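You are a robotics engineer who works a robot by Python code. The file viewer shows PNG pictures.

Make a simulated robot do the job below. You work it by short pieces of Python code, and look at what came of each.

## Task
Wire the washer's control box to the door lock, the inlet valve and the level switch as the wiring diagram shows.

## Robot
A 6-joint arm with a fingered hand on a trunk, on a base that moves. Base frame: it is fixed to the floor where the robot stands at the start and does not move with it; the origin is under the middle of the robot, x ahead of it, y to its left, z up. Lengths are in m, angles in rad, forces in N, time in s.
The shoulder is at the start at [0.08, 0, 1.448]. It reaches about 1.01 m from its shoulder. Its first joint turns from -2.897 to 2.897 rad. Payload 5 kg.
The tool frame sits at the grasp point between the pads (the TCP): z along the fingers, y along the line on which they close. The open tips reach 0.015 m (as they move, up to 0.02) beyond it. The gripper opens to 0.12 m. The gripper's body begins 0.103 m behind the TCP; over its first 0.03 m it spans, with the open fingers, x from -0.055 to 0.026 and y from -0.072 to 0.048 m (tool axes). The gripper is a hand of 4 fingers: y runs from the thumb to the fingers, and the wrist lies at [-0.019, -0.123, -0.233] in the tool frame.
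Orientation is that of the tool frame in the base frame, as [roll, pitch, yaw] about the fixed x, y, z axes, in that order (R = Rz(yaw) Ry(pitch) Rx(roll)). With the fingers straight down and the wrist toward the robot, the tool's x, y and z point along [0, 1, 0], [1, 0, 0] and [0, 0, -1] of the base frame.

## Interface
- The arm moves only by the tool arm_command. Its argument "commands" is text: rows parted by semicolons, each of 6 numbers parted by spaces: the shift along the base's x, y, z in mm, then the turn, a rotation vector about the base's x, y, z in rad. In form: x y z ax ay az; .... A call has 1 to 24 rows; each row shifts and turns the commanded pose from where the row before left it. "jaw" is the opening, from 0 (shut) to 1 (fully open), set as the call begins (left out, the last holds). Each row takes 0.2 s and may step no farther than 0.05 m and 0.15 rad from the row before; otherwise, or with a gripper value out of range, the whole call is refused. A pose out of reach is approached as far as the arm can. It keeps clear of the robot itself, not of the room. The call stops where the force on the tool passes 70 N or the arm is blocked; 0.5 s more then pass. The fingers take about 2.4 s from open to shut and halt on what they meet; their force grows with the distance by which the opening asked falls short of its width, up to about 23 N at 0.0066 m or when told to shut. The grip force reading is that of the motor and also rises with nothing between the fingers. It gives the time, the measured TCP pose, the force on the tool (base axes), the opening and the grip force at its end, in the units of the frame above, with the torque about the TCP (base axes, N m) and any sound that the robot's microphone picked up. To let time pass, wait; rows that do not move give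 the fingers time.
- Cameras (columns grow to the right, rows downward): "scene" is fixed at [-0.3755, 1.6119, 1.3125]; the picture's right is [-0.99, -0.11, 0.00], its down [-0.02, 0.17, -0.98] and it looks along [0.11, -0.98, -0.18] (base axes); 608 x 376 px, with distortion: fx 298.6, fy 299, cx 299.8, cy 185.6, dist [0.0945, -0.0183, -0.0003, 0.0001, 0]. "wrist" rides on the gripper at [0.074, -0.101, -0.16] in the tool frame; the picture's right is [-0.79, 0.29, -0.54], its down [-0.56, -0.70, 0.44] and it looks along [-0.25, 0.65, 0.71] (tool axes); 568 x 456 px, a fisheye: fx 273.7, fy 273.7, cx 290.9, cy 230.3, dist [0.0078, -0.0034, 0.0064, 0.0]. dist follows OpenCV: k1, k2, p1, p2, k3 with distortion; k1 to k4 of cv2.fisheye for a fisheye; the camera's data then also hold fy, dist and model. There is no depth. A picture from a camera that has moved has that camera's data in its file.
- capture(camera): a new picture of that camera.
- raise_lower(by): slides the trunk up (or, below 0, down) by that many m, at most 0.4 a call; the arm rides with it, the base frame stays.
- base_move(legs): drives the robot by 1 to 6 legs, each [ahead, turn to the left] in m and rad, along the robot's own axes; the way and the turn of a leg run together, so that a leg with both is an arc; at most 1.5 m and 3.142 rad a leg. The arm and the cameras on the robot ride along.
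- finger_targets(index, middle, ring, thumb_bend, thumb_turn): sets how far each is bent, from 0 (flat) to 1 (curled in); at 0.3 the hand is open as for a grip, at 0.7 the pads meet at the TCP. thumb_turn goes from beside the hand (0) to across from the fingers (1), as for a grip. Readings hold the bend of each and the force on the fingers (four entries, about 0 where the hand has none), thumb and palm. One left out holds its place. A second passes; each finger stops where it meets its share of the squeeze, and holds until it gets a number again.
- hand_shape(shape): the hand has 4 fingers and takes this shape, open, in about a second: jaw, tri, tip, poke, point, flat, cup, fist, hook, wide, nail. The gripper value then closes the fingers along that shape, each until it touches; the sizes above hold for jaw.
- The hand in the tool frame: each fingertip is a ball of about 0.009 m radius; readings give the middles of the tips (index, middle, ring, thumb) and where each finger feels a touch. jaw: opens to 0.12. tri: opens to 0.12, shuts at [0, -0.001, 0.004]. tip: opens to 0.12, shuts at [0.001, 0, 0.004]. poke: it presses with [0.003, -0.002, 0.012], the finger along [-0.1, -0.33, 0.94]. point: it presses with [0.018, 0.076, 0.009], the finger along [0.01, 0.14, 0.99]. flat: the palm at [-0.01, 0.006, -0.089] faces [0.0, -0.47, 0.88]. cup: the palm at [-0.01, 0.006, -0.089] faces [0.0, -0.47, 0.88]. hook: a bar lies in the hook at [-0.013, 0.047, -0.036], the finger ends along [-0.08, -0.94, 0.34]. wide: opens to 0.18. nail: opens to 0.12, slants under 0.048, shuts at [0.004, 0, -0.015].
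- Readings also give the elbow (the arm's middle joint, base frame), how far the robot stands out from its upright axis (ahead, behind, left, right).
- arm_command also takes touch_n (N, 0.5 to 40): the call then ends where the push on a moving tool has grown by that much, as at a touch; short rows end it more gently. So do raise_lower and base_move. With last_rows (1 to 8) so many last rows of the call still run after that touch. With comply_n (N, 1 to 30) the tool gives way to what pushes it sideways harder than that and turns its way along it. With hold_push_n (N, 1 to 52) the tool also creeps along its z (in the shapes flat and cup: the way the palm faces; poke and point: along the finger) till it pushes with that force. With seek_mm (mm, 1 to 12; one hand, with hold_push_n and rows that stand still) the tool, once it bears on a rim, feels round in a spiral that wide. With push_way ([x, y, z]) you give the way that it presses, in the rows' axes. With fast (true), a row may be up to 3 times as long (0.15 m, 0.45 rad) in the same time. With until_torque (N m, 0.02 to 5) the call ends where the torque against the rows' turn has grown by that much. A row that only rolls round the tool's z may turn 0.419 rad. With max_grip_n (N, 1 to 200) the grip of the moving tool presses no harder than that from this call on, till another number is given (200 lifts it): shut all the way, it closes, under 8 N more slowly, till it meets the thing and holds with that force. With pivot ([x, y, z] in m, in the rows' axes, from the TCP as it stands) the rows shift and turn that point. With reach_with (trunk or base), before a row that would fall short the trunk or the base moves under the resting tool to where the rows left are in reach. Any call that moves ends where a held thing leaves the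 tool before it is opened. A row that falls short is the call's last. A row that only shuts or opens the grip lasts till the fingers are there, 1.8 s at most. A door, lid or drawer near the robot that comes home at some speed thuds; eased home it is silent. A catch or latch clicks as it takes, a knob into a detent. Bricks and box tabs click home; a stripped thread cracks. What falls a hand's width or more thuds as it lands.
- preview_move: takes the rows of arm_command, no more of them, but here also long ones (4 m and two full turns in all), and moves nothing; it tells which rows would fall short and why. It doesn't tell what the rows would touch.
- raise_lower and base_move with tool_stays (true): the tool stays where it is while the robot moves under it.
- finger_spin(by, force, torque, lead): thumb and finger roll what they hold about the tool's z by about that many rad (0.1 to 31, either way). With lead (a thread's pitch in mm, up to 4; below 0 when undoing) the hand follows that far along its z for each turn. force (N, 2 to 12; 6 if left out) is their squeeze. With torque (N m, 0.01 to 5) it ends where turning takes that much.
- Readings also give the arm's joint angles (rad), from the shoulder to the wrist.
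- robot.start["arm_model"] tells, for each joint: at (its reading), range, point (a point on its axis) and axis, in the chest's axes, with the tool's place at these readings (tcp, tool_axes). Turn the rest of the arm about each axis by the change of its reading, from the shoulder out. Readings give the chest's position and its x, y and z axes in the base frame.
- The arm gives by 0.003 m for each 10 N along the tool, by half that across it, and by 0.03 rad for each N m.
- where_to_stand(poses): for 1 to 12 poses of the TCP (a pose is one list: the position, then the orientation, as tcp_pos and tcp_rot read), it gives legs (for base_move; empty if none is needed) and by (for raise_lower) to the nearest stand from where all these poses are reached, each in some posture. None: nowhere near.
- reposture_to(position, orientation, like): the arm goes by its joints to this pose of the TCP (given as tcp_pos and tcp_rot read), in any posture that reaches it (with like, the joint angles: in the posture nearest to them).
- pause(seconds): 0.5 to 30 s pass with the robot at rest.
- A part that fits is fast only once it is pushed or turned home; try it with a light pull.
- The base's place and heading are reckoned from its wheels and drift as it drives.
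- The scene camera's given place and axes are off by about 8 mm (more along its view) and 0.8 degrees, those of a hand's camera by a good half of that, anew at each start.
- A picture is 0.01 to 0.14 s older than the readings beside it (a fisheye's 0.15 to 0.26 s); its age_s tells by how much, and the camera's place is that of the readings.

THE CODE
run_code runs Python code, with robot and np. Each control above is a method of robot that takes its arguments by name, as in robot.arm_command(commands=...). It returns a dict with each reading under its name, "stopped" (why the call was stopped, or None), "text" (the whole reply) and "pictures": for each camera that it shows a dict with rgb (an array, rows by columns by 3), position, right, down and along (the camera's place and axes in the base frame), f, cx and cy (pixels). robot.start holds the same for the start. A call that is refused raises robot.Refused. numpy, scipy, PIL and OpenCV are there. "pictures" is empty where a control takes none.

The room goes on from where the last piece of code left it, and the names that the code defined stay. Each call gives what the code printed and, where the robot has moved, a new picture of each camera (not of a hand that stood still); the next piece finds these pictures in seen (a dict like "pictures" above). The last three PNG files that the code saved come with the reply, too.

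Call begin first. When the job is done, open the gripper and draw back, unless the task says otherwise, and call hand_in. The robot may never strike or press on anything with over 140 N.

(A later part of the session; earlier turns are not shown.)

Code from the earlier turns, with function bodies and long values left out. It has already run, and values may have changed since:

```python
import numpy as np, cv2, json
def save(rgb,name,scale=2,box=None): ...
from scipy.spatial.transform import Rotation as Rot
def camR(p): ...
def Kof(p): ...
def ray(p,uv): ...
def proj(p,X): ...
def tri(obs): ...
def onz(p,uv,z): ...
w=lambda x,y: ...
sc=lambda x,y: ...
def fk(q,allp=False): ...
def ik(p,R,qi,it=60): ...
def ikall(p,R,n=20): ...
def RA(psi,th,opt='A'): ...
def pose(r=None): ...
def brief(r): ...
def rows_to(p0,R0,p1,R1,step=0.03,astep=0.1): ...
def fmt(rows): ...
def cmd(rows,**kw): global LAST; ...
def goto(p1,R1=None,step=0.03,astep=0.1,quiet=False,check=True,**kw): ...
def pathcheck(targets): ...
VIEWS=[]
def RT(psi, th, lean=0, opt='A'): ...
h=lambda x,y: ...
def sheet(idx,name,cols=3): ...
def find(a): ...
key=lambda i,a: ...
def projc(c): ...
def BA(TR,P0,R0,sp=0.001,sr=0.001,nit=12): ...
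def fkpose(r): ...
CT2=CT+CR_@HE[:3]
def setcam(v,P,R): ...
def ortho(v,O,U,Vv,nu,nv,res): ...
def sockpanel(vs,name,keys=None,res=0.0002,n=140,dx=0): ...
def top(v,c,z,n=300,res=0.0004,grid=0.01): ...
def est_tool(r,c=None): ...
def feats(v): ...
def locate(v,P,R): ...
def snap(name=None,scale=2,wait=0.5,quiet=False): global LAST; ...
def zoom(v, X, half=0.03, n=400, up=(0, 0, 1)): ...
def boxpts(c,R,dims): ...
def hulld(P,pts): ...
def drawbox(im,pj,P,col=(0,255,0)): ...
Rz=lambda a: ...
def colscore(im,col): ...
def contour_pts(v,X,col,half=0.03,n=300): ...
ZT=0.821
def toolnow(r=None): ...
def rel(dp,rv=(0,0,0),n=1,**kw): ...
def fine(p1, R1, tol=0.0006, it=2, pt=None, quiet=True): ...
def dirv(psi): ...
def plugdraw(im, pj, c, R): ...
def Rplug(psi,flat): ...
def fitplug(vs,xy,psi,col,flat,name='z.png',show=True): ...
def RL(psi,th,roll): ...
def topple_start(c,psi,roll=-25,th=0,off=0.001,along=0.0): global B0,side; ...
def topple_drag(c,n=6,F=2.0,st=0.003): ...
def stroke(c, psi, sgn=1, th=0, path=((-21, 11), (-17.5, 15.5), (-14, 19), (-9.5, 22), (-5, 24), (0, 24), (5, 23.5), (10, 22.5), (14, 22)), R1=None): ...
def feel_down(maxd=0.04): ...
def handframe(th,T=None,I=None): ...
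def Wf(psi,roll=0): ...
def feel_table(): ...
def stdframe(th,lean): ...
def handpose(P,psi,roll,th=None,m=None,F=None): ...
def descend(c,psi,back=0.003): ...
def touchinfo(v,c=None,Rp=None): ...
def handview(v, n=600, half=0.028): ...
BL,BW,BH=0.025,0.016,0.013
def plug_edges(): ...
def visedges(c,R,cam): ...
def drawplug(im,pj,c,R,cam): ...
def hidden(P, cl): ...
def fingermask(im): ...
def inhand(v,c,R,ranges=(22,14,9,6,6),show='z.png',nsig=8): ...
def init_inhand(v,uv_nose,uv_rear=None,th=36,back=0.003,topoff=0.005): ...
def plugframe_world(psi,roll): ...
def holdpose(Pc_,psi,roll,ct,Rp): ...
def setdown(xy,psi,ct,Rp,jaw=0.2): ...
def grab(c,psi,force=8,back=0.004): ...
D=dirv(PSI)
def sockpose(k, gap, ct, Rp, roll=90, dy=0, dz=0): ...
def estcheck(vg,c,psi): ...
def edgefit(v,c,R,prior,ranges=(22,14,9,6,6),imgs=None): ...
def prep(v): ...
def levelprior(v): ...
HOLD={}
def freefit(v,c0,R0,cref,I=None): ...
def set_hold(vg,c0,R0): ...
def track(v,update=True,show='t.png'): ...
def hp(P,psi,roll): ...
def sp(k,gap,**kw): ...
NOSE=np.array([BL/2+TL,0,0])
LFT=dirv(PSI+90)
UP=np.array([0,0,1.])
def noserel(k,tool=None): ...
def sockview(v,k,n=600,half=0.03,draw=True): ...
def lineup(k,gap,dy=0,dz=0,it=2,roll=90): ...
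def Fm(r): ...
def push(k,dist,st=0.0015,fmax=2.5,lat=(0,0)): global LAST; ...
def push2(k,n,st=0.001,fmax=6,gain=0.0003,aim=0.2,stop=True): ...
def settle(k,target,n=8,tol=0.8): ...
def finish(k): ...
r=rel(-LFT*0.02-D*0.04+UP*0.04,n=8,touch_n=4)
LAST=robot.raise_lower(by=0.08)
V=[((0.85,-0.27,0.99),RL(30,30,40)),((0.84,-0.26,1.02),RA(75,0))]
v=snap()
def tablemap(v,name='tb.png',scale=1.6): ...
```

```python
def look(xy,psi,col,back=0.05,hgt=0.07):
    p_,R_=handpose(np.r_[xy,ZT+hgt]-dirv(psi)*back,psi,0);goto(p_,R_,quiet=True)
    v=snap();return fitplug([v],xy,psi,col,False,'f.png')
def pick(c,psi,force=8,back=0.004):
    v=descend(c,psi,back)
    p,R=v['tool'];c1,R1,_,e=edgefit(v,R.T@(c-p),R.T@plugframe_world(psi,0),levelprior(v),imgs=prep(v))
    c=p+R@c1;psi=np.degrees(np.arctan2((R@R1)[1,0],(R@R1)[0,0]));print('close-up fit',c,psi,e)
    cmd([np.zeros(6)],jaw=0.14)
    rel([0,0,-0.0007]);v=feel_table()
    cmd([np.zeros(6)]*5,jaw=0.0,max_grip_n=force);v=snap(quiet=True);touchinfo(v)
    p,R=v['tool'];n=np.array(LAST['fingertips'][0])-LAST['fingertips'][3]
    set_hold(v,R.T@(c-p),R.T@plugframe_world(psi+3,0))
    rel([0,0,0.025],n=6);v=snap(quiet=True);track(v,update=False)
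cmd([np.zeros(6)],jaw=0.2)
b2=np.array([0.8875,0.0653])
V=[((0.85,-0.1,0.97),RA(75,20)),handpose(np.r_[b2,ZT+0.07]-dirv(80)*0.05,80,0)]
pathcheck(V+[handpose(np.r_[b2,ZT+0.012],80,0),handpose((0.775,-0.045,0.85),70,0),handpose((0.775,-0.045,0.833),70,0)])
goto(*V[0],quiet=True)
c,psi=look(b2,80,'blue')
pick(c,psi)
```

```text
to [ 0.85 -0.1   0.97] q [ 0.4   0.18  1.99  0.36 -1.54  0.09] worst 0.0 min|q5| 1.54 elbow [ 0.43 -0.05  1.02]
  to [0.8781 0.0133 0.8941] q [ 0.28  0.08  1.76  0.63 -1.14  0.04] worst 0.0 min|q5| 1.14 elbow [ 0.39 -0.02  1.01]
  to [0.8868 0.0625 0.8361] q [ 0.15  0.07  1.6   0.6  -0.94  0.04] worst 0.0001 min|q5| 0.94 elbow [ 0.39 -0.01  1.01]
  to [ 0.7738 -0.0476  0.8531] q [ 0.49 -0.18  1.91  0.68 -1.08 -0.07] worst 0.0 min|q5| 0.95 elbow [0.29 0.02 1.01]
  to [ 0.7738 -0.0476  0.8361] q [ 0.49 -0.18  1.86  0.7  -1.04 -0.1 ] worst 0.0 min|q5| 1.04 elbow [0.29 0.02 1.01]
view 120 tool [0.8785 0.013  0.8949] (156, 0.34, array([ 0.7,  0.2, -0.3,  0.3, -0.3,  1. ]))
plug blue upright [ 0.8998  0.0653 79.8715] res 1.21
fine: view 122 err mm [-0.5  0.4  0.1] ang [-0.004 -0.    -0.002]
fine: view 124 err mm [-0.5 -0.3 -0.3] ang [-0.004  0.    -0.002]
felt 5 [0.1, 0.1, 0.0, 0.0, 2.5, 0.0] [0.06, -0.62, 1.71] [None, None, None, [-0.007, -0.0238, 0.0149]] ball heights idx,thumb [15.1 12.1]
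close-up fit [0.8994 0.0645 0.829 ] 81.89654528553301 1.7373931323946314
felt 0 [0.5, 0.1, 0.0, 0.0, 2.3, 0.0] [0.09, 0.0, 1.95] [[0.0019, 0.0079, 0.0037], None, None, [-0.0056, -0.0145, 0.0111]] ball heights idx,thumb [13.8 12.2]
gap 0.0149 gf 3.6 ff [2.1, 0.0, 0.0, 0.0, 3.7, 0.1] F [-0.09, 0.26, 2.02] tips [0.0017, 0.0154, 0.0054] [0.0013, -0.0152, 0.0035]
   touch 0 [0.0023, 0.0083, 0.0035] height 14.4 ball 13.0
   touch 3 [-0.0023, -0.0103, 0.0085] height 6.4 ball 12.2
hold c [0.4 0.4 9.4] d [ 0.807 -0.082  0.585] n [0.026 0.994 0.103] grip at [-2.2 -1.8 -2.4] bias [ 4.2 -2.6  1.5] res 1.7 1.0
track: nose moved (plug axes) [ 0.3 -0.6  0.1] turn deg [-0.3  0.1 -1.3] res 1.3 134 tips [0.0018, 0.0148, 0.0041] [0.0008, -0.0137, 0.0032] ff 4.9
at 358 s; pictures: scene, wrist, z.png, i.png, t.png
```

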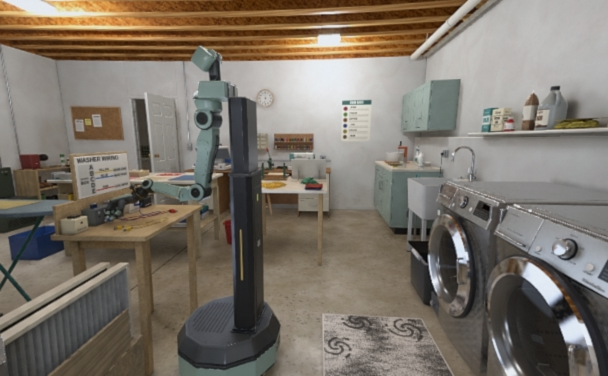

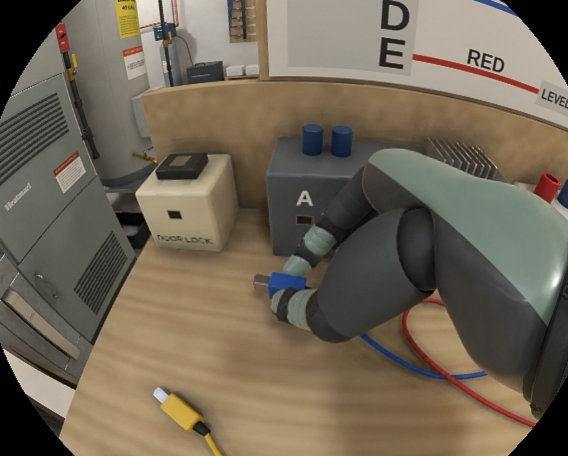

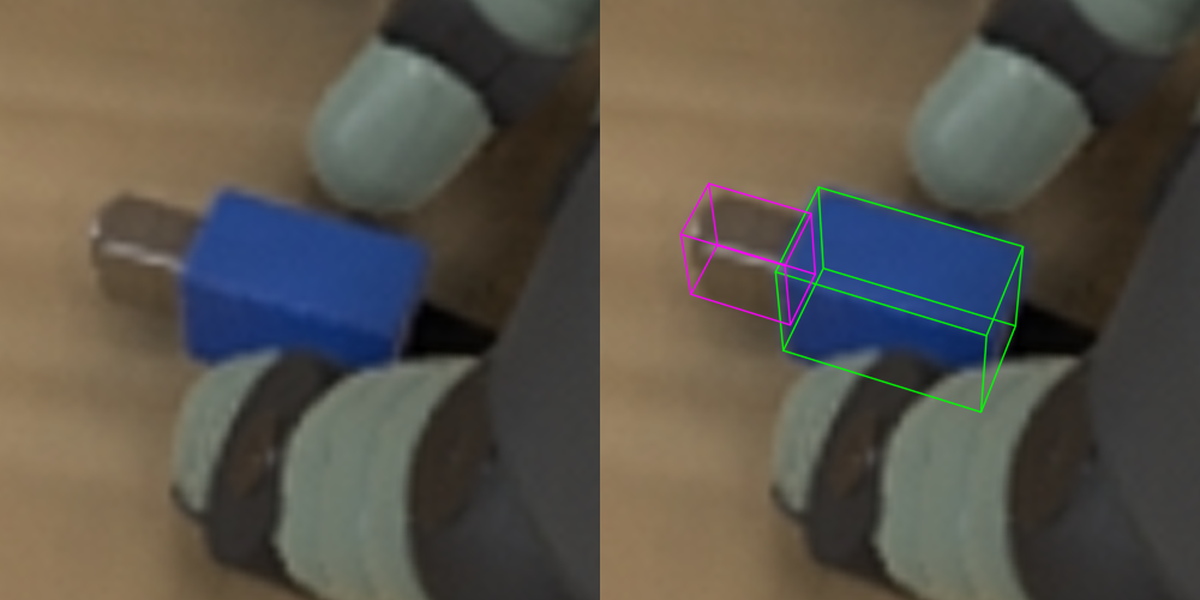

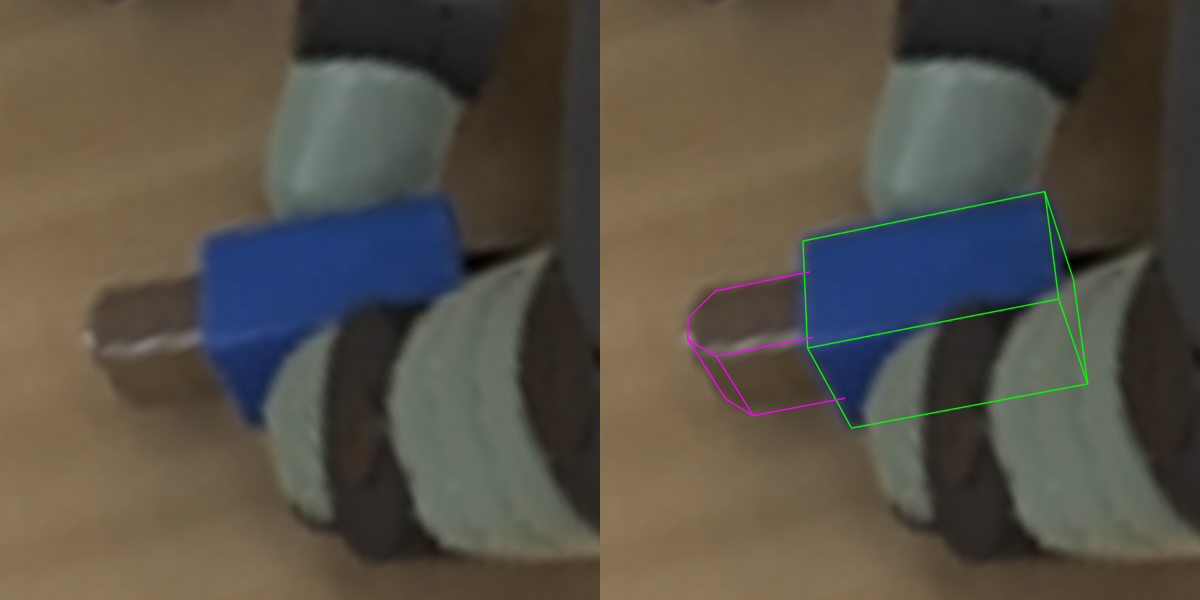

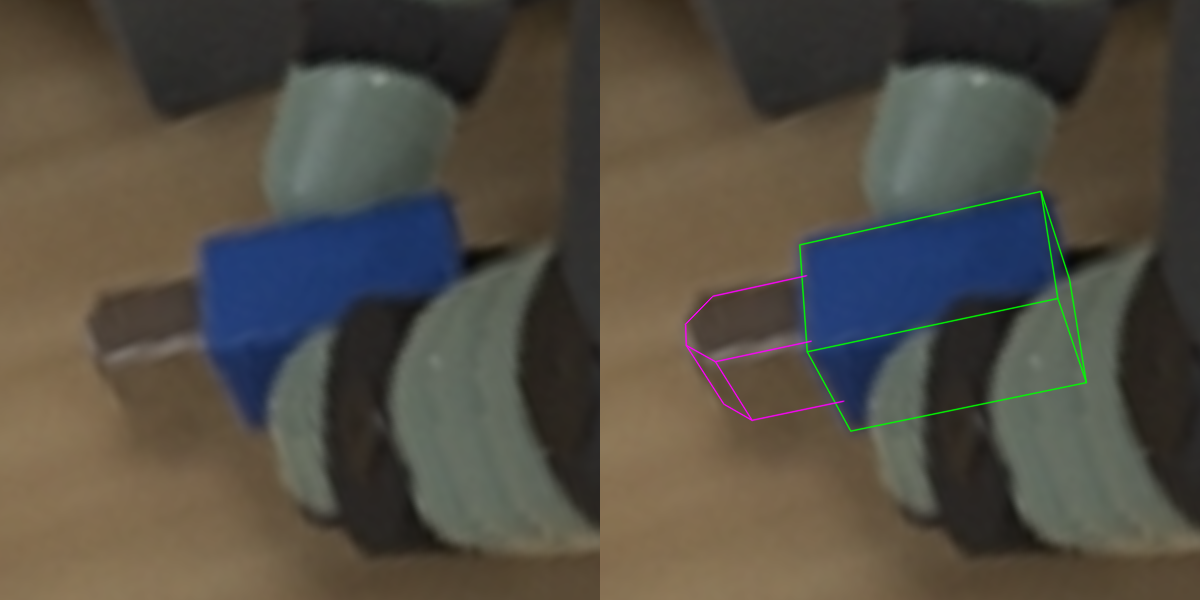

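```python
def setdown(xy,psi,jaw=0.2):
    p_,R_=hp(np.r_[xy,ZT+BW/2+0.012],psi,0);goto(p_,R_,quiet=True,step=0.015,astep=0.06)
    r=rel([0,0,-0.014],n=12,touch_n=1.5);v=snap(quiet=True);p,R=v['tool'];print('plug centre over table',round(((p+R@HOLD['c'])[2]-ZT)*1000,1),LAST['mean force'])
    cmd([np.zeros(6)]*3,jaw=jaw);rel([0,0,0.04],n=6)
goto(*hp((0.82,0.02,0.86),75,0),quiet=True,step=0.015)
goto(*hp((0.778,-0.04,0.858),68,0),quiet=True,step=0.015)
setdown((0.778,-0.04),68)
V=[((0.82,-0.08,0.98),RA(72,5))];pathcheck(V);goto(*V[0],quiet=True)
v=snap();tablemap(v)
```

```text
plug centre over table 8.0 [0.0, -0.31, 0.93]
  to [ 0.82 -0.08  0.98] q [ 0.21  0.14  2.16  0.01 -1.64  0.14] worst 0.0 min|q5| 1.08 elbow [ 0.42 -0.02  1.01]
view 130 tool [ 0.8209 -0.0788  0.9806] (230, 0.24, array([-0.6, -0.1, -0.1, -1.1,  0.2,  0. ]))
at 371 s; pictures: scene, wrist, tb.png
```

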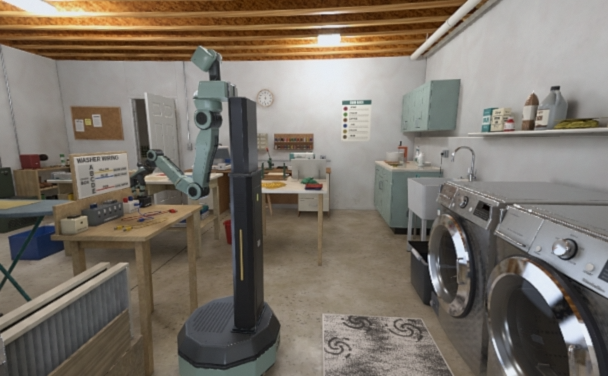

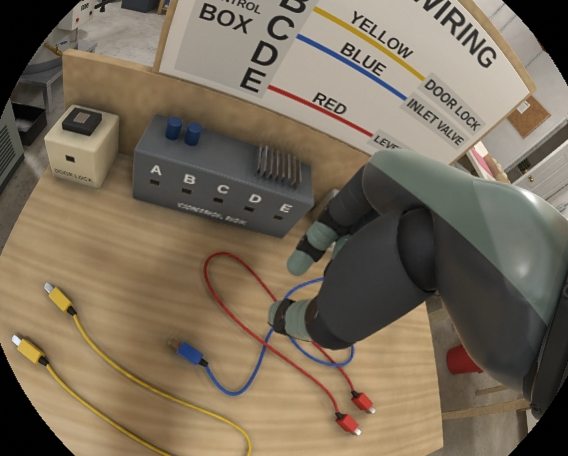

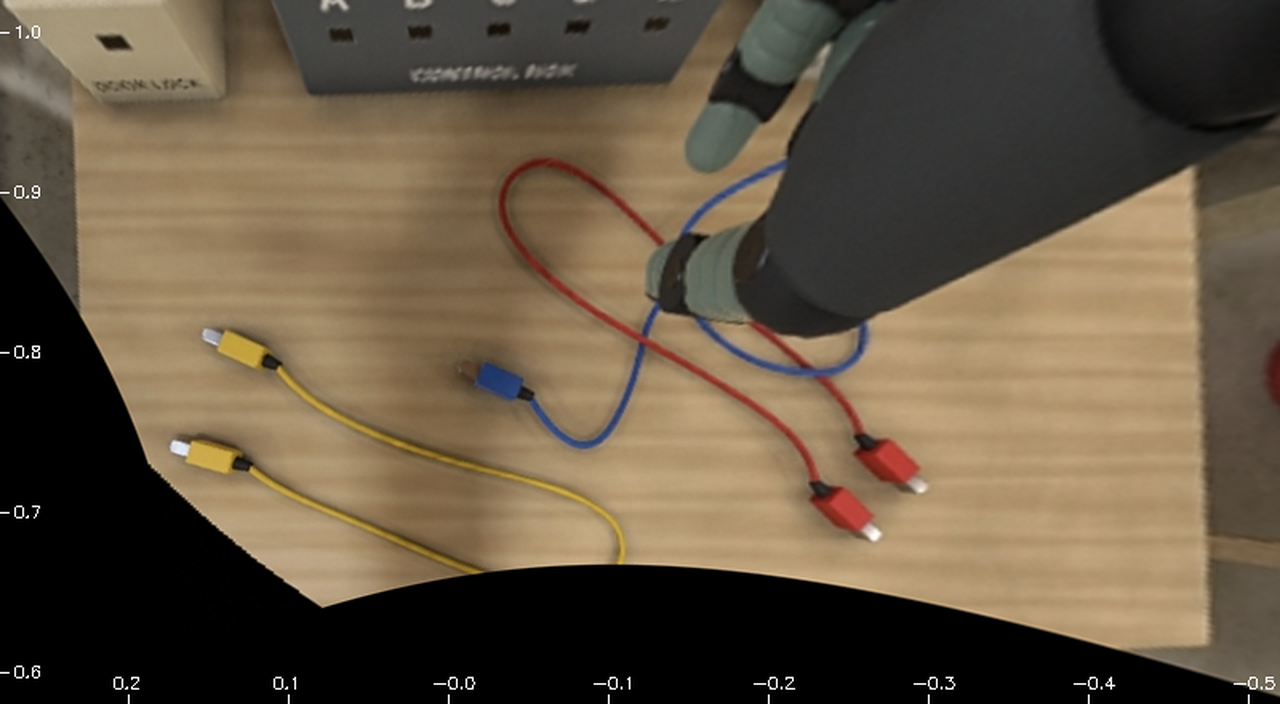

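```python
LAST=robot.raise_lower(by=-0.04);print(LAST['chest position'])
y2=np.array([0.7995,0.1233])
pathcheck([handpose(np.r_[y2,ZT+0.07]-dirv(66)*0.05,66,0),handpose(np.r_[y2,ZT+0.012],66,0),hp((0.89,0.155,0.87),35,0),hp((0.89,0.09,0.88),5,45),sp('B',0.02,dz=0.012),sp('B',-0.014)])
def pick(c,psi,force=8,back=0.004):
    v=descend(c,psi,back)
    p,R=v['tool'];c1,R1,_,e=edgefit(v,R.T@(c-p),R.T@plugframe_world(psi,0),levelprior(v),imgs=prep(v))
    c=p+R@c1;psi=np.degrees(np.arctan2((R@R1)[1,0],(R@R1)[0,0]));print('close-up fit',c,psi,e)
    if LAST['finger forces'][4]>1.2: rel([0,0,0.0004])
    cmd([np.zeros(6)]*6,jaw=0.0,max_grip_n=force);v=snap(quiet=True,wait=1.0);touchinfo(v)
    p,R=v['tool']
    set_hold(v,R.T@(c-p),R.T@plugframe_world(psi+2,0))
    rel([0,0,0.025],n=6);v=snap(quiet=True);track(v,update=False)
c,psi=look(y2,66,'yellow')
pick(c,psi)
```

```text
[0.2455, -0.001, 1.374]
  to [0.7778 0.0751 0.8941] q [ 0.03 -0.25  2.2   0.22 -1.06  0.57] worst 0.0 min|q5| 1.06 elbow [0.26 0.   0.97]
  to [0.7981 0.1208 0.8361] q [-0.13 -0.22  2.01  0.09 -0.87  0.72] worst 0.0001 min|q5| 0.87 elbow [ 0.28 -0.01  0.97]
  to [0.8844 0.1528 0.8773] q [-0.49  0.08  1.82 -0.71 -1.29  1.71] worst 0.0 min|q5| 0.87 elbow [0.39 0.03 0.97]
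  to [0.8846 0.0854 0.8861] q [-0.14  0.17  1.9  -0.08 -1.64  2.06] worst 0.0 min|q5| 1.32 elbow [0.43 0.01 0.98]
  to [0.9111 0.0066 0.8836] q [ 0.35  0.25  1.55  0.8  -1.57  1.93] worst 0.0 min|q5| 1.57 elbow [ 0.46 -0.05  0.99]
  to [0.9451 0.0078 0.8716] q [ 0.32  0.33  1.4   0.79 -1.5   1.89] worst 0.0 min|q5| 1.5 elbow [ 0.49 -0.06  1.  ]
view 131 tool [0.7791 0.0754 0.8929] (326, 0.2, array([-0.1, -0.3, -0.2,  0. , -1.7,  0.4]))
plug yellow upright [ 0.7998  0.1244 66.2055] res 0.7
fine: view 133 err mm [ 0.3 -0.4 -0.8] ang [-0.003 -0.     0.   ]
fine: view 135 err mm [-0.5  0.  -0.1] ang [0.006 0.001 0.   ]
felt 4 [0.0, 0.0, 0.0, 0.0, 0.9, 0.0] [0.16, -0.16, 0.85] [None, None, None, [-0.0071, -0.0236, 0.015]] ball heights idx,thumb [15.7 13.2]
close-up fit [0.7993 0.1244 0.829 ] 66.89349000895362 1.8568093484088908
gap 0.0123 gf 8.1 ff [6.9, 0.1, 0.0, 0.1, 6.8, 0.0] F [0.21, -0.03, 0.08] tips [0.0026, 0.0129, 0.006] [-0.0005, -0.0146, 0.0031]
   touch 0 [0.0022, 0.0063, 0.0038] height 15.4 ball 14.4
   touch 3 [0.0, -0.0071, 0.003] height 13.8 ball 12.9
hold c [ 0.3 -0.5 11. ] d [ 0.813 -0.049  0.58 ] n [-0.002  0.996  0.088] grip at [-3.8 -0.5 -6.6] bias [ 6.6 -0.9  2.4] res 1.8 1.0
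track: nose moved (plug axes) [-0.4  0.1  0.4] turn deg [11.7 -1.6  2.8] res 1.2 142 tips [0.0026, 0.0129, 0.006] [-0.0005, -0.0146, 0.0031] ff 6.9
at 387 s; pictures: scene, wrist, z.png, i.png, t.png
```

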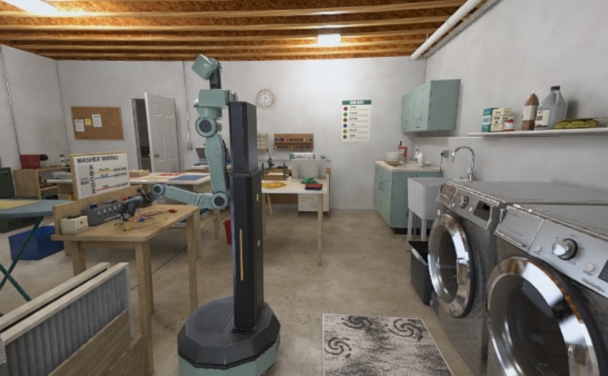

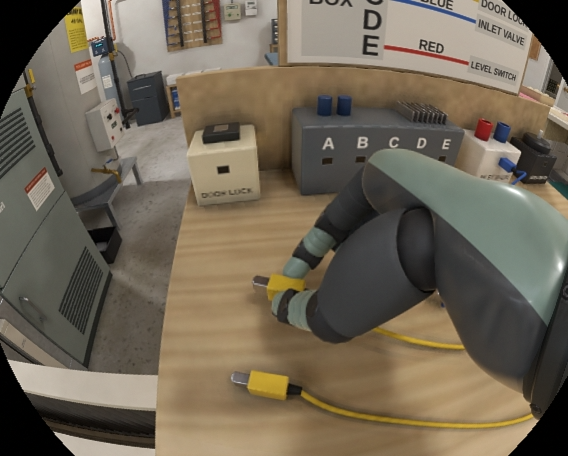

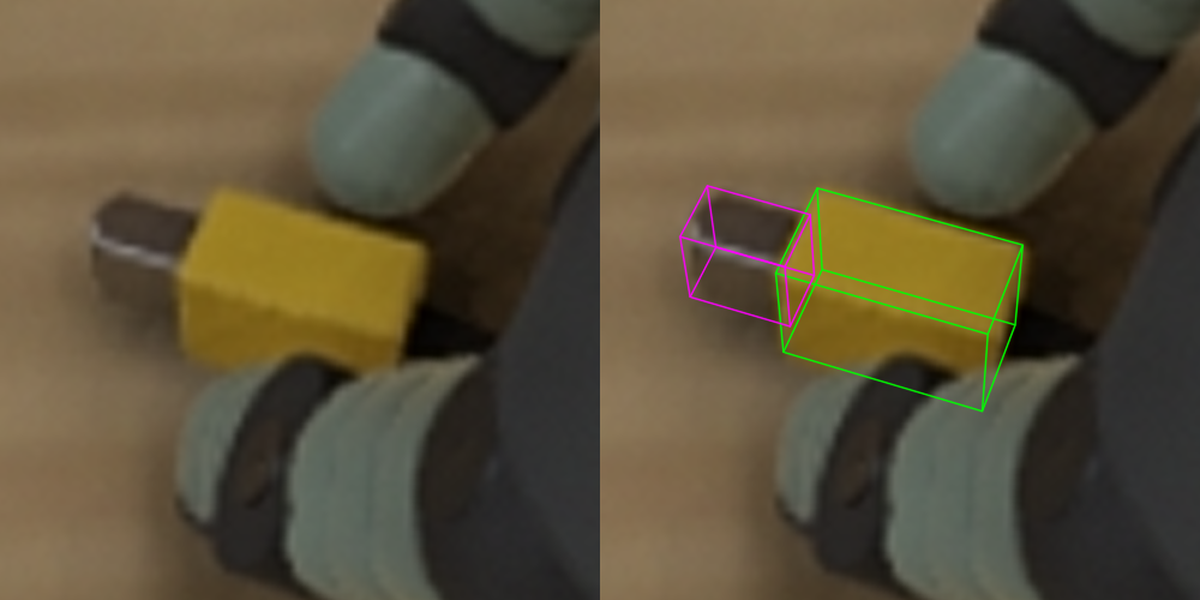

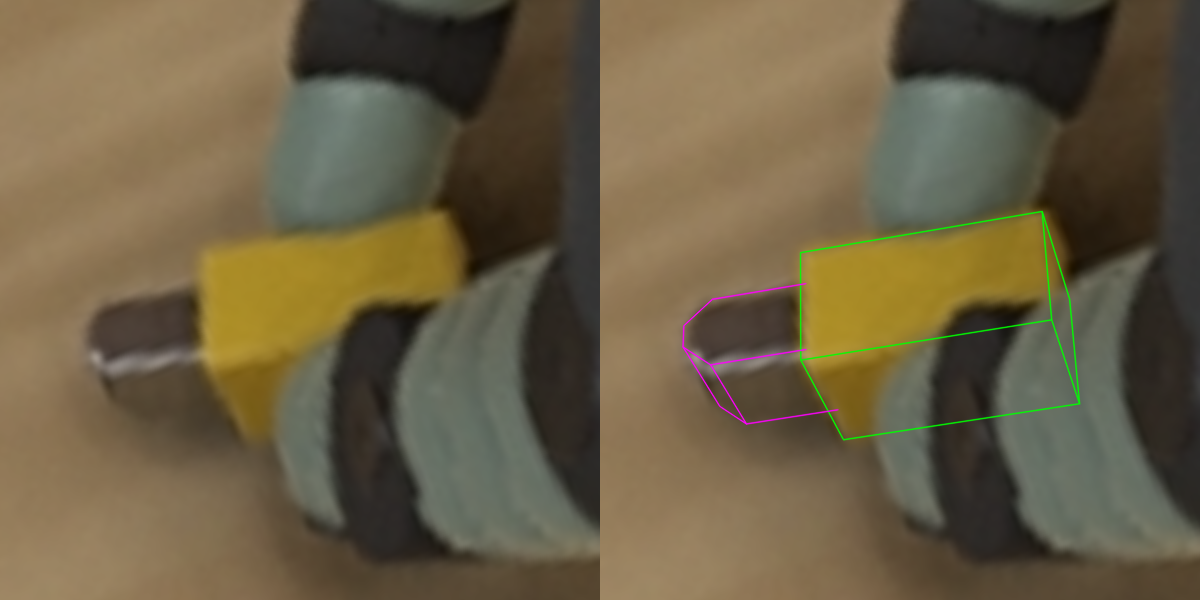

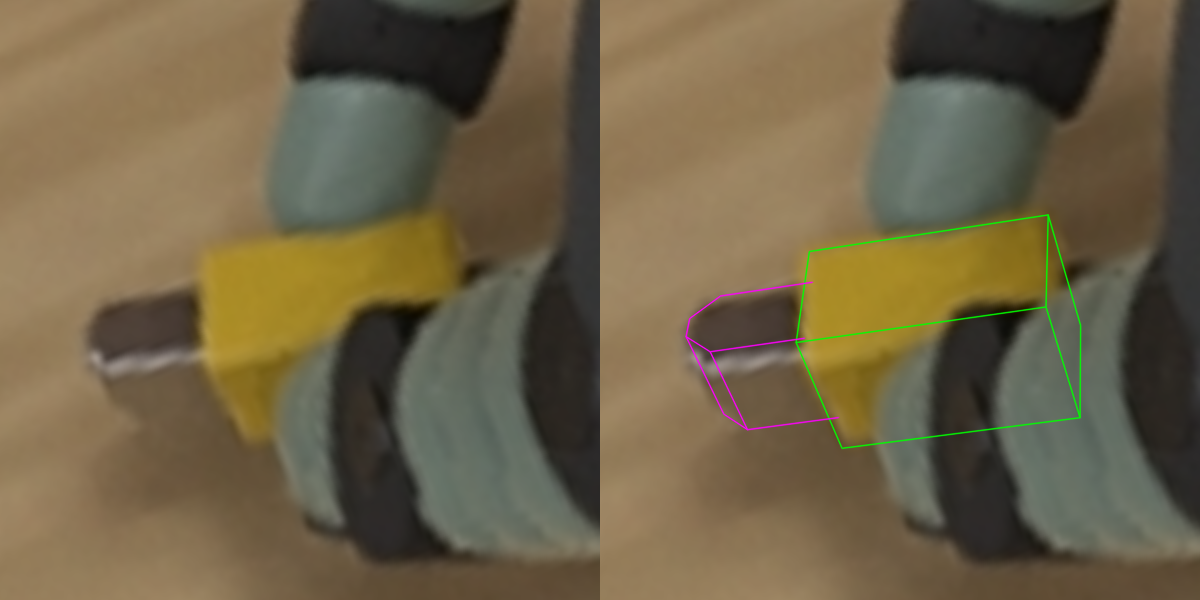

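```python
def planefit(v,c0,R0,I=None):
    I=I or prep(v);ry=(c0-CT2)/np.linalg.norm(c0-CT2)
    def pr(c_,R_):
        rv=Rot.from_matrix(R_@R0.T).as_rotvec();return np.r_[(c_-c0)@ry/0.0001,(rv-ry*(rv@ry))/0.002]
    return edgefit(v,c0,R0,pr,imgs=I,ranges=(16,10,7,6))
def track(v,update=True,show='t.png'):
    I=prep(v);c1,R1,T,e=planefit(v,HOLD['c0'],HOLD['R0'],I)
    print('track: nose moved (plug axes)',(HOLD['R0'].T@(c1+R1@NOSE-HOLD['c0']-HOLD['R0']@NOSE)*1000).round(1),'turn deg',np.degrees(Rot.from_matrix(HOLD['R0'].T@R1).as_rotvec()).round(1),'res',e.round(1),len(T),'tips',v['r']['fingertips'][0],v['r']['fingertips'][3],'ff',v['r']['finger forces'][0])
    if update: HOLD.update(c=c1,R=R1)
    if show: save(np.hstack([I[0],drawplug(I[0].copy(),I[1],c1,R1,CT2)]),show,1)
def close_low(c,psi,force=8):
    cmd([np.zeros(6)],jaw=0.15)
    for i in range(8):
        r=cmd([np.r_[0,0,-0.6,0,0,0]]+[np.zeros(6)]*2)
        if r['finger forces'][4]>1.8 or Fm(r)[2]>2.2: break
    print('pressed',i,r['finger forces'],Fm(r).round(1))
    cmd([np.zeros(6)]*5,jaw=0.0,max_grip_n=force);v=snap(quiet=True);touchinfo(v)
    if LAST['finger forces'][0]<4:
        rel([0,0,0.0008]);v=snap(quiet=True,wait=1.0);touchinfo(v)
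    p,R=v['tool'];set_hold(v,R.T@(c-p),R.T@plugframe_world(psi+2,0))
    rel([0,0,0.025],n=6);v=snap(quiet=True,wait=1.0);touchinfo(v);track(v)
    tc=LAST['touch'];print('touches in plug frame',[(HOLD['R'].T@(np.array(tc[k])-HOLD['c'])*1000).round(1) for k in (0,3)])
def pick(c,psi,force=8,back=0.004):
    v=descend(c,psi,back)
    p,R=v['tool'];c1,R1,_,e=edgefit(v,R.T@(c-p),R.T@plugframe_world(psi,0),levelprior(v),imgs=prep(v))
    c=p+R@c1;psi=np.degrees(np.arctan2((R@R1)[1,0],(R@R1)[0,0]));print('close-up fit',c,psi,e)
    close_low(c,psi,force)
rel([0,0,-0.020],n=5);r=rel([0,0,-0.006],n=8,touch_n=1.2);print(r['stopped'],Fm(r))
v=snap(quiet=True);p,R=v['tool'];c=p+R@HOLD['c0'];print(c)
cmd([np.zeros(6)]*2,jaw=0.2);rel([0,0,0.001])
c[2]=ZT+0.008
close_low(c,67)
```

```text
stopped in row 8: the force on the tool changed by as much as was asked; the commanded pose now lies on the row's line, as far along as the tool got [ 0.2864 -0.4099  1.    ]
[0.7996 0.1235 0.8283]
pressed 2 [0.0, 0.1, 0.1, 0.0, 2.5, 0.0] [-0.6  0.1  2.1]
gap 0.0091 gf 3.4 ff [3.6, 0.1, 0.1, 0.1, 5.3, 0.1] F [-0.46, 0.11, 1.78] tips [0.0021, 0.0137, 0.0048] [0.0012, -0.015, 0.0044]
   touch 0 [0.0019, 0.0067, 0.0044] height 14.0 ball 14.3
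   touch 3 [-0.0025, -0.0101, 0.0084] height 6.9 ball 12.0
gap 0.0084 gf 4.0 ff [3.5, 0.1, 0.0, 0.0, 3.8, 0.0] F [0.31, -0.25, 0.5] tips [0.0021, 0.0137, 0.0048] [0.0007, -0.015, 0.0031]
   touch 0 [0.0022, 0.0072, 0.0052] height 13.7 ball 14.5
   touch 3 [0.0004, -0.0069, 0.0051] height 11.7 ball 13.0
hold c [ 0.7 -0.5 10.5] d [ 0.813 -0.089  0.576] n [0.031 0.993 0.11 ] grip at [-2.7  0.1 -4.7] bias [4.6 0.  0.9] res 1.9 1.0
gap 0.0085 gf 3.6 ff [3.3, 0.0, 0.0, 0.1, 3.2, 0.1] F [-0.19, -0.01, 0.04] tips [0.0021, 0.0137, 0.0048] [0.0025, -0.0142, 0.0034]
   touch 0 [0.0019, 0.007, 0.0049] height 38.3 ball 39.0
   touch 3 [0.0016, -0.0067, 0.0035] height 38.3 ball 38.4
track: nose moved (plug axes) [ 0.6  0.8 -0.6] turn deg [0.3 1.1 1.7] res 1.1 142 tips [0.0021, 0.0137, 0.0048] [0.0025, -0.0142, 0.0034] ff 3.3
touches in plug frame [array([-3.2,  6.9, -5.7]), array([-3.5, -6.9, -5.6])]
at 403 s; pictures: scene, wrist, i.png, t.png
```

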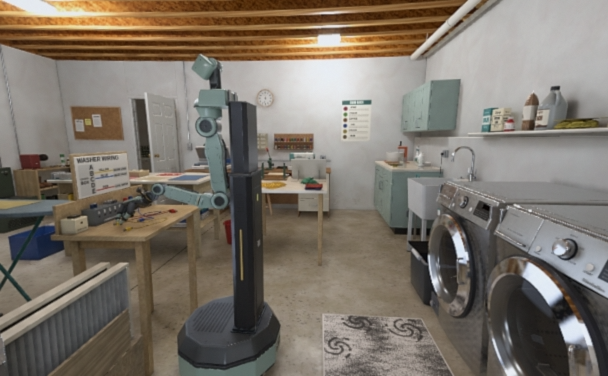

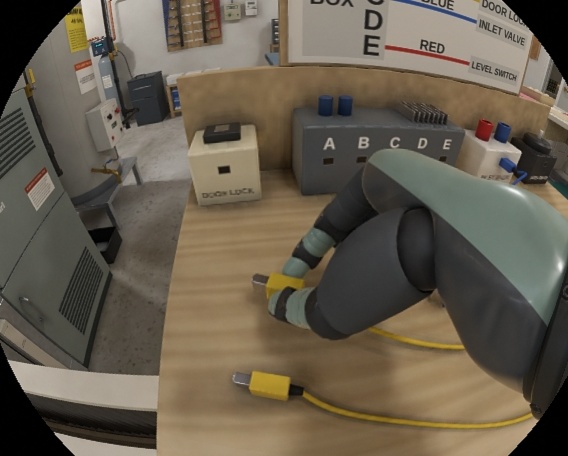

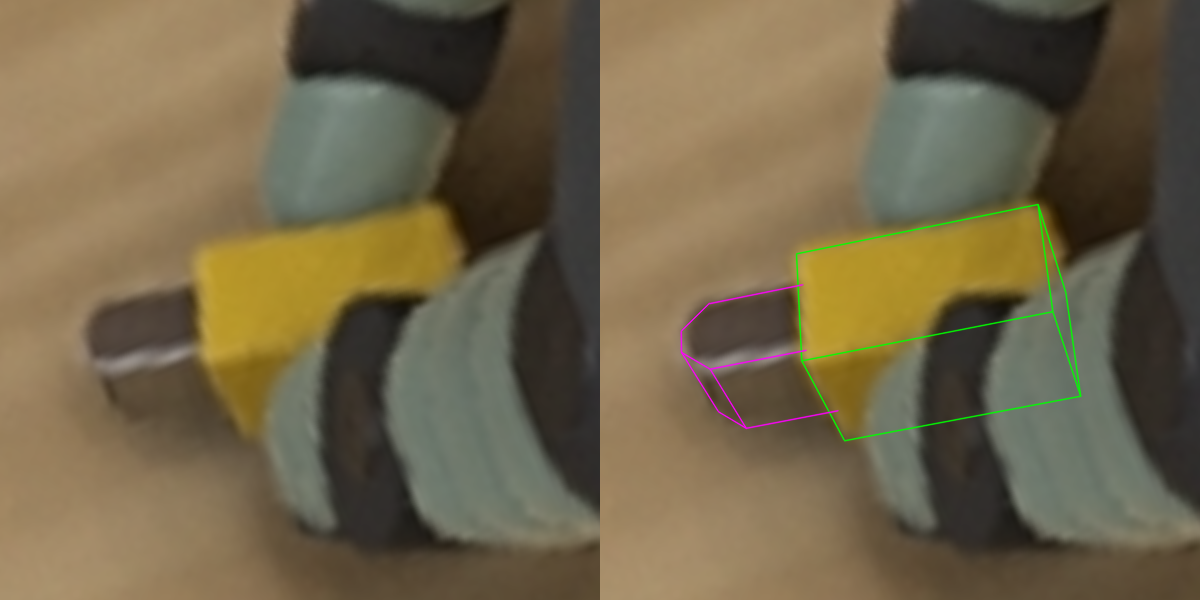

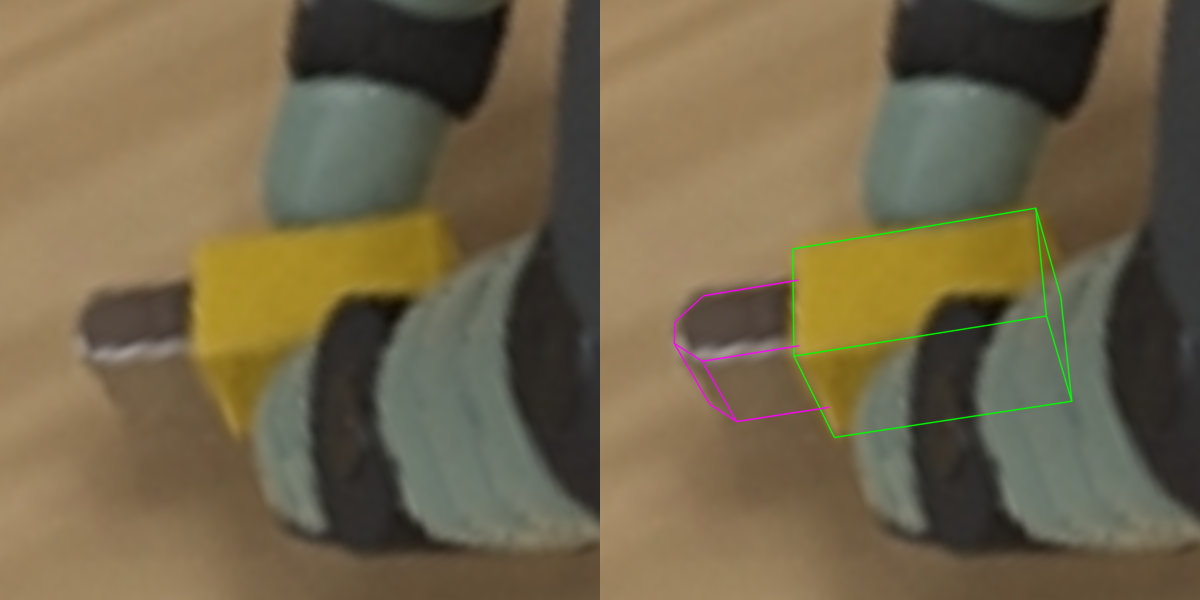

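```python
def firm(lo=5.5):
    for F_ in (9,10.5,12,14):
        if LAST['finger forces'][0]>lo: break
        cmd([np.zeros(6)]*4,jaw=0.0,max_grip_n=F_);print(F_,LAST['finger forces'],LAST['grasp_force'],LAST['fingertips'][3])
    v=snap(quiet=True);track(v)
firm()
V=[hp((0.89,0.155,0.868),40,0),hp((0.89,0.09,0.885),8,45),sp('B',0.025,dz=0.012)]
pathcheck(V)
for p_,R_ in V: goto(p_,R_,quiet=True,step=0.015,astep=0.07)
v=snap('w');track(v)
v=lineup('B',0.007)
```

```text
9 [3.6, 0.0, 0.1, 0.1, 3.5, 0.1] 4.1 [0.0002, -0.0149, 0.0019]
10.5 [4.3, 0.1, 0.0, 0.0, 4.3, 0.1] 5.0 [0.0011, -0.0147, 0.0041]
12 [5.0, 0.1, 0.1, 0.1, 5.0, 0.1] 5.5 [0.0011, -0.0147, 0.0041]
14 [5.7, 0.1, 0.0, 0.1, 5.7, 0.1] 6.2 [0.0011, -0.0147, 0.0041]
track: nose moved (plug axes) [ 0.3  0.8 -0.6] turn deg [0.2 1.  1.5] res 1.2 143 tips [0.0021, 0.0137, 0.0048] [0.0011, -0.0147, 0.0041] ff 5.8
  to [0.8843 0.1511 0.8761] q [-0.45  0.06  1.85 -0.63 -1.23  1.57] worst 0.0 min|q5| 0.95 elbow [0.38 0.03 0.97]
  to [0.8839 0.0838 0.8912] q [-0.11  0.18  1.91 -0.04 -1.66  1.96] worst 0.0 min|q5| 1.27 elbow [0.44 0.01 0.98]
  to [0.905  0.0056 0.8828] q [ 0.36  0.25  1.56  0.8  -1.58  1.88] worst 0.0 min|q5| 1.58 elbow [ 0.45 -0.05  0.99]
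view 144 tool [0.9052 0.0047 0.8825] (17, 0.59, array([ 0.7, -0. , -0.3, -0.4,  0.2, -0.5]))
track: nose moved (plug axes) [-0.   1.8 -1.2] turn deg [0.6 2.3 3.4] res 1.7 170 tips [0.0021, 0.0137, 0.0048] [0.0011, -0.0147, 0.0041] ff 5.8
fine: view 146 err mm [-0.  -0.  -0.1] ang [0.001 0.    0.001]
nose rel [-7.   0.   0.1] [-7.1  0.7  0.4] [-0.06, -0.15, -0.24]
at 419 s; pictures: scene, wrist, w.png, t.png, z.png
```

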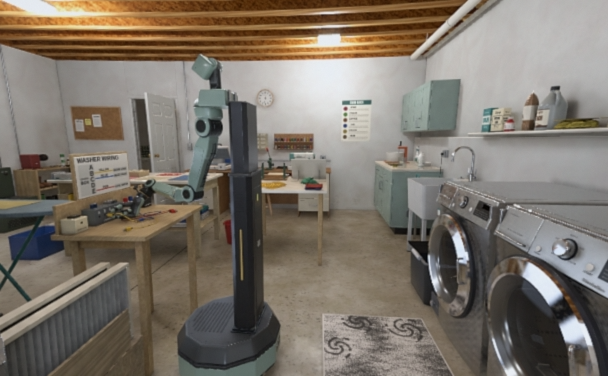

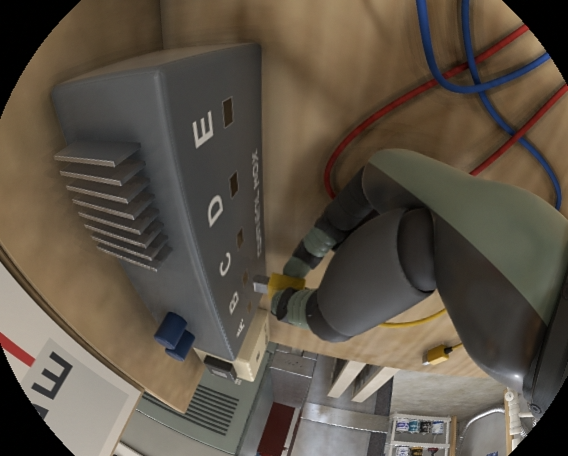

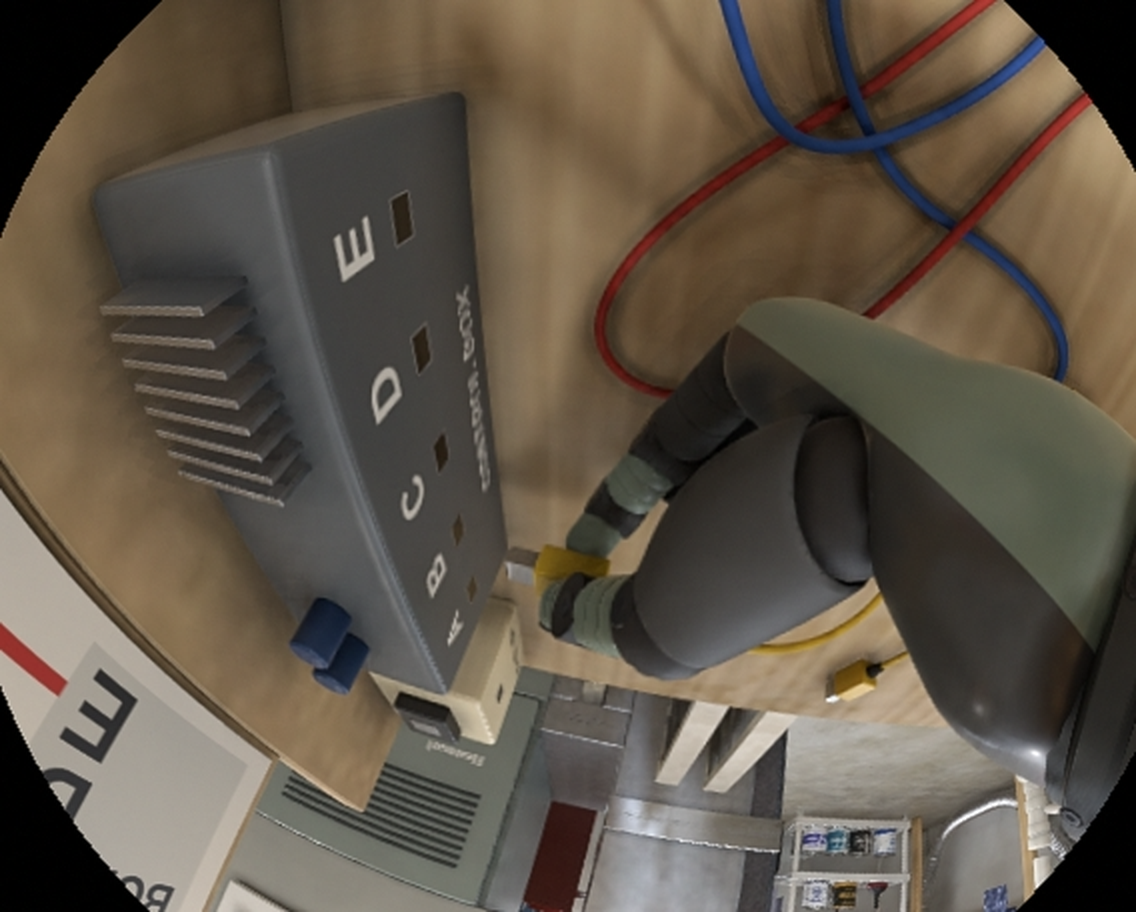

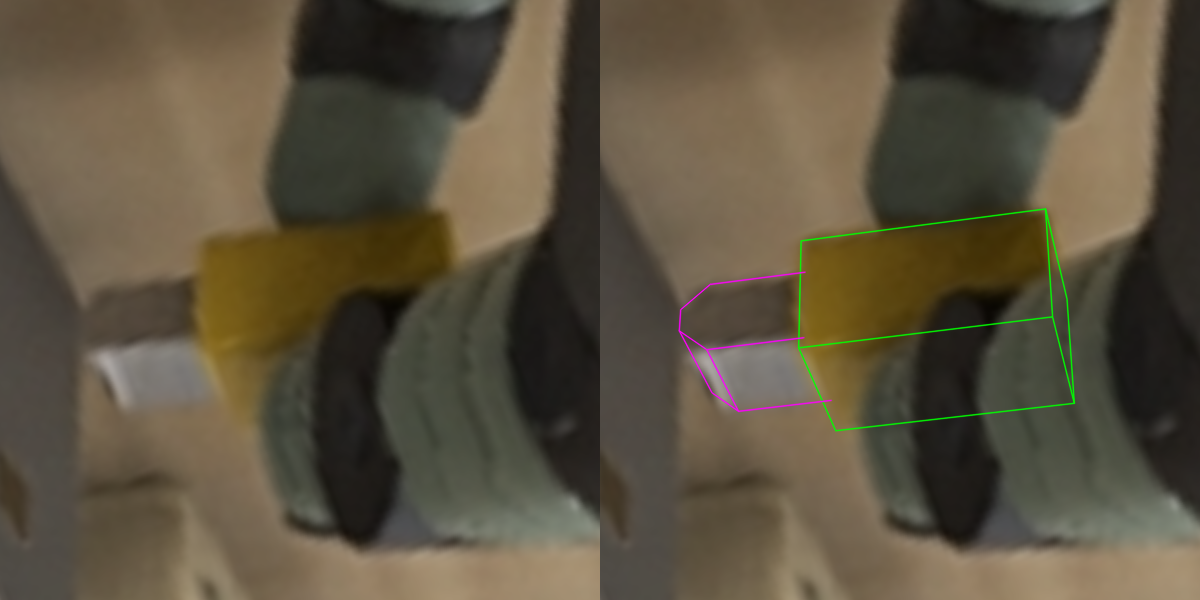

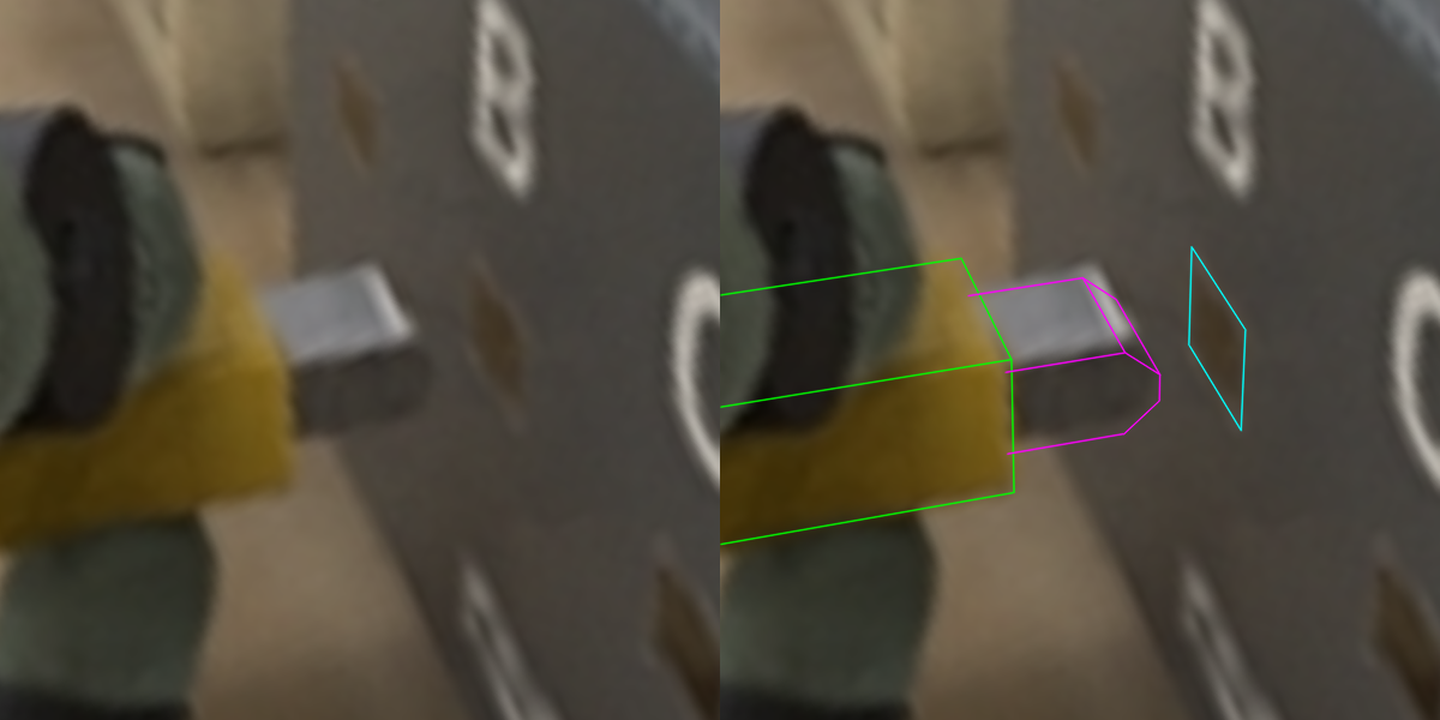

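```python
track(VIEWS[143])
v=lineup('B',0.005,dz=-0.0002)
a=np.hstack(sockview(v,'B'));save(a,'a.png',1)
def push1(k,depth=8.0,fmax=6,n=16,aim=0.15):
    f=np.zeros(3)
    for i in range(n):
        e=f[1:]-np.array([aim*f[0],0]);lat=np.clip(np.where(np.abs(e)>0.5,e,0)*0.0003,-0.0005,0.0005)
        d=noserel(k)[0];a=0.002 if d<-2.5 else 0.0012
        r=cmd([np.r_[(D*a+LFT*lat[0]+UP*lat[1])*1000,0,0,0]]+[np.zeros(6)]*3);f=Fm(r)
        snd=[l for l in r['text'].split('\n') if 'heard' in l]
        print(noserel(k).round(1),'F',f.round(1),'th',r['fingertips'][3],r['finger forces'][0],snd,r['stopped'])
        if r['stopped'] or snd or -f[0]>fmax or noserel(k)[0]>depth: break
    v=snap(quiet=True);save(np.hstack(sockview(v,k)),'z.png',1.2);return v
v=push1('B')
```

```text
track: nose moved (plug axes) [ 0.3  0.8 -0.6] turn deg [0.2 1.  1.5] res 1.2 143 tips [0.0021, 0.0137, 0.0048] [0.0011, -0.0147, 0.0041] ff 5.8
fine: view 149 err mm [-0.4  0.1  0.1] ang [-0.    -0.001 -0.005]
nose rel [-4.7  0.1 -0.3] [-4.9  0.8  0.1] [0.34, -0.02, 0.16]
[-2.4  0.3  0. ] F [ 0.  -0.  -0.6] th [0.001, -0.0148, 0.0032] 5.9 [] None
[-2.6  0.1 -0.5] F [-0.4 -0.1  0. ] th [0.001, -0.0148, 0.0032] 5.9 [] None
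[-0.2  0.4  0.6] F [0.2 0.2 0.2] th [0.001, -0.0148, 0.0032] 5.9 [] None
[ 0.6 -0.1 -0.9] F [ 0.5 -0.1 -0.2] th [0.001, -0.0148, 0.0032] 5.9 [] None
[ 1.6  0.  -0.8] F [-0.3  0.1  0.4] th [0.001, -0.0148, 0.0032] 5.6 [] None
[ 3.1  0.1 -1.2] F [-1.7 -0.1  0.6] th [0.001, -0.0148, 0.0032] 5.7 [] None
[ 3.8 -1.2 -1.3] F [-2.9 -0.6 -0.2] th [-0.0002, -0.0137, 0.0033] 12.0 [] None
[ 4.7 -0.3 -0.7] F [-3.6 -1.  -1.1] th [-0.0002, -0.0137, 0.0033] 12.6 [] None
[ 5.4 -1.6 -0.6] F [-5.8 -1.3 -0.2] th [0.0005, -0.013, 0.0032] 12.4 [] None
[ 7.2 -1.4 -0.7] F [-4.6 -0.6  0.4] th [0.001, -0.0141, 0.0029] 12.4 [] None
[ 7.4 -0.7 -0.5] F [-6.2 -1.1  0.8] th [0.001, -0.0141, 0.0029] 12.2 [] None
at 433 s; pictures: scene, wrist, t.png, a.png, z.png
```

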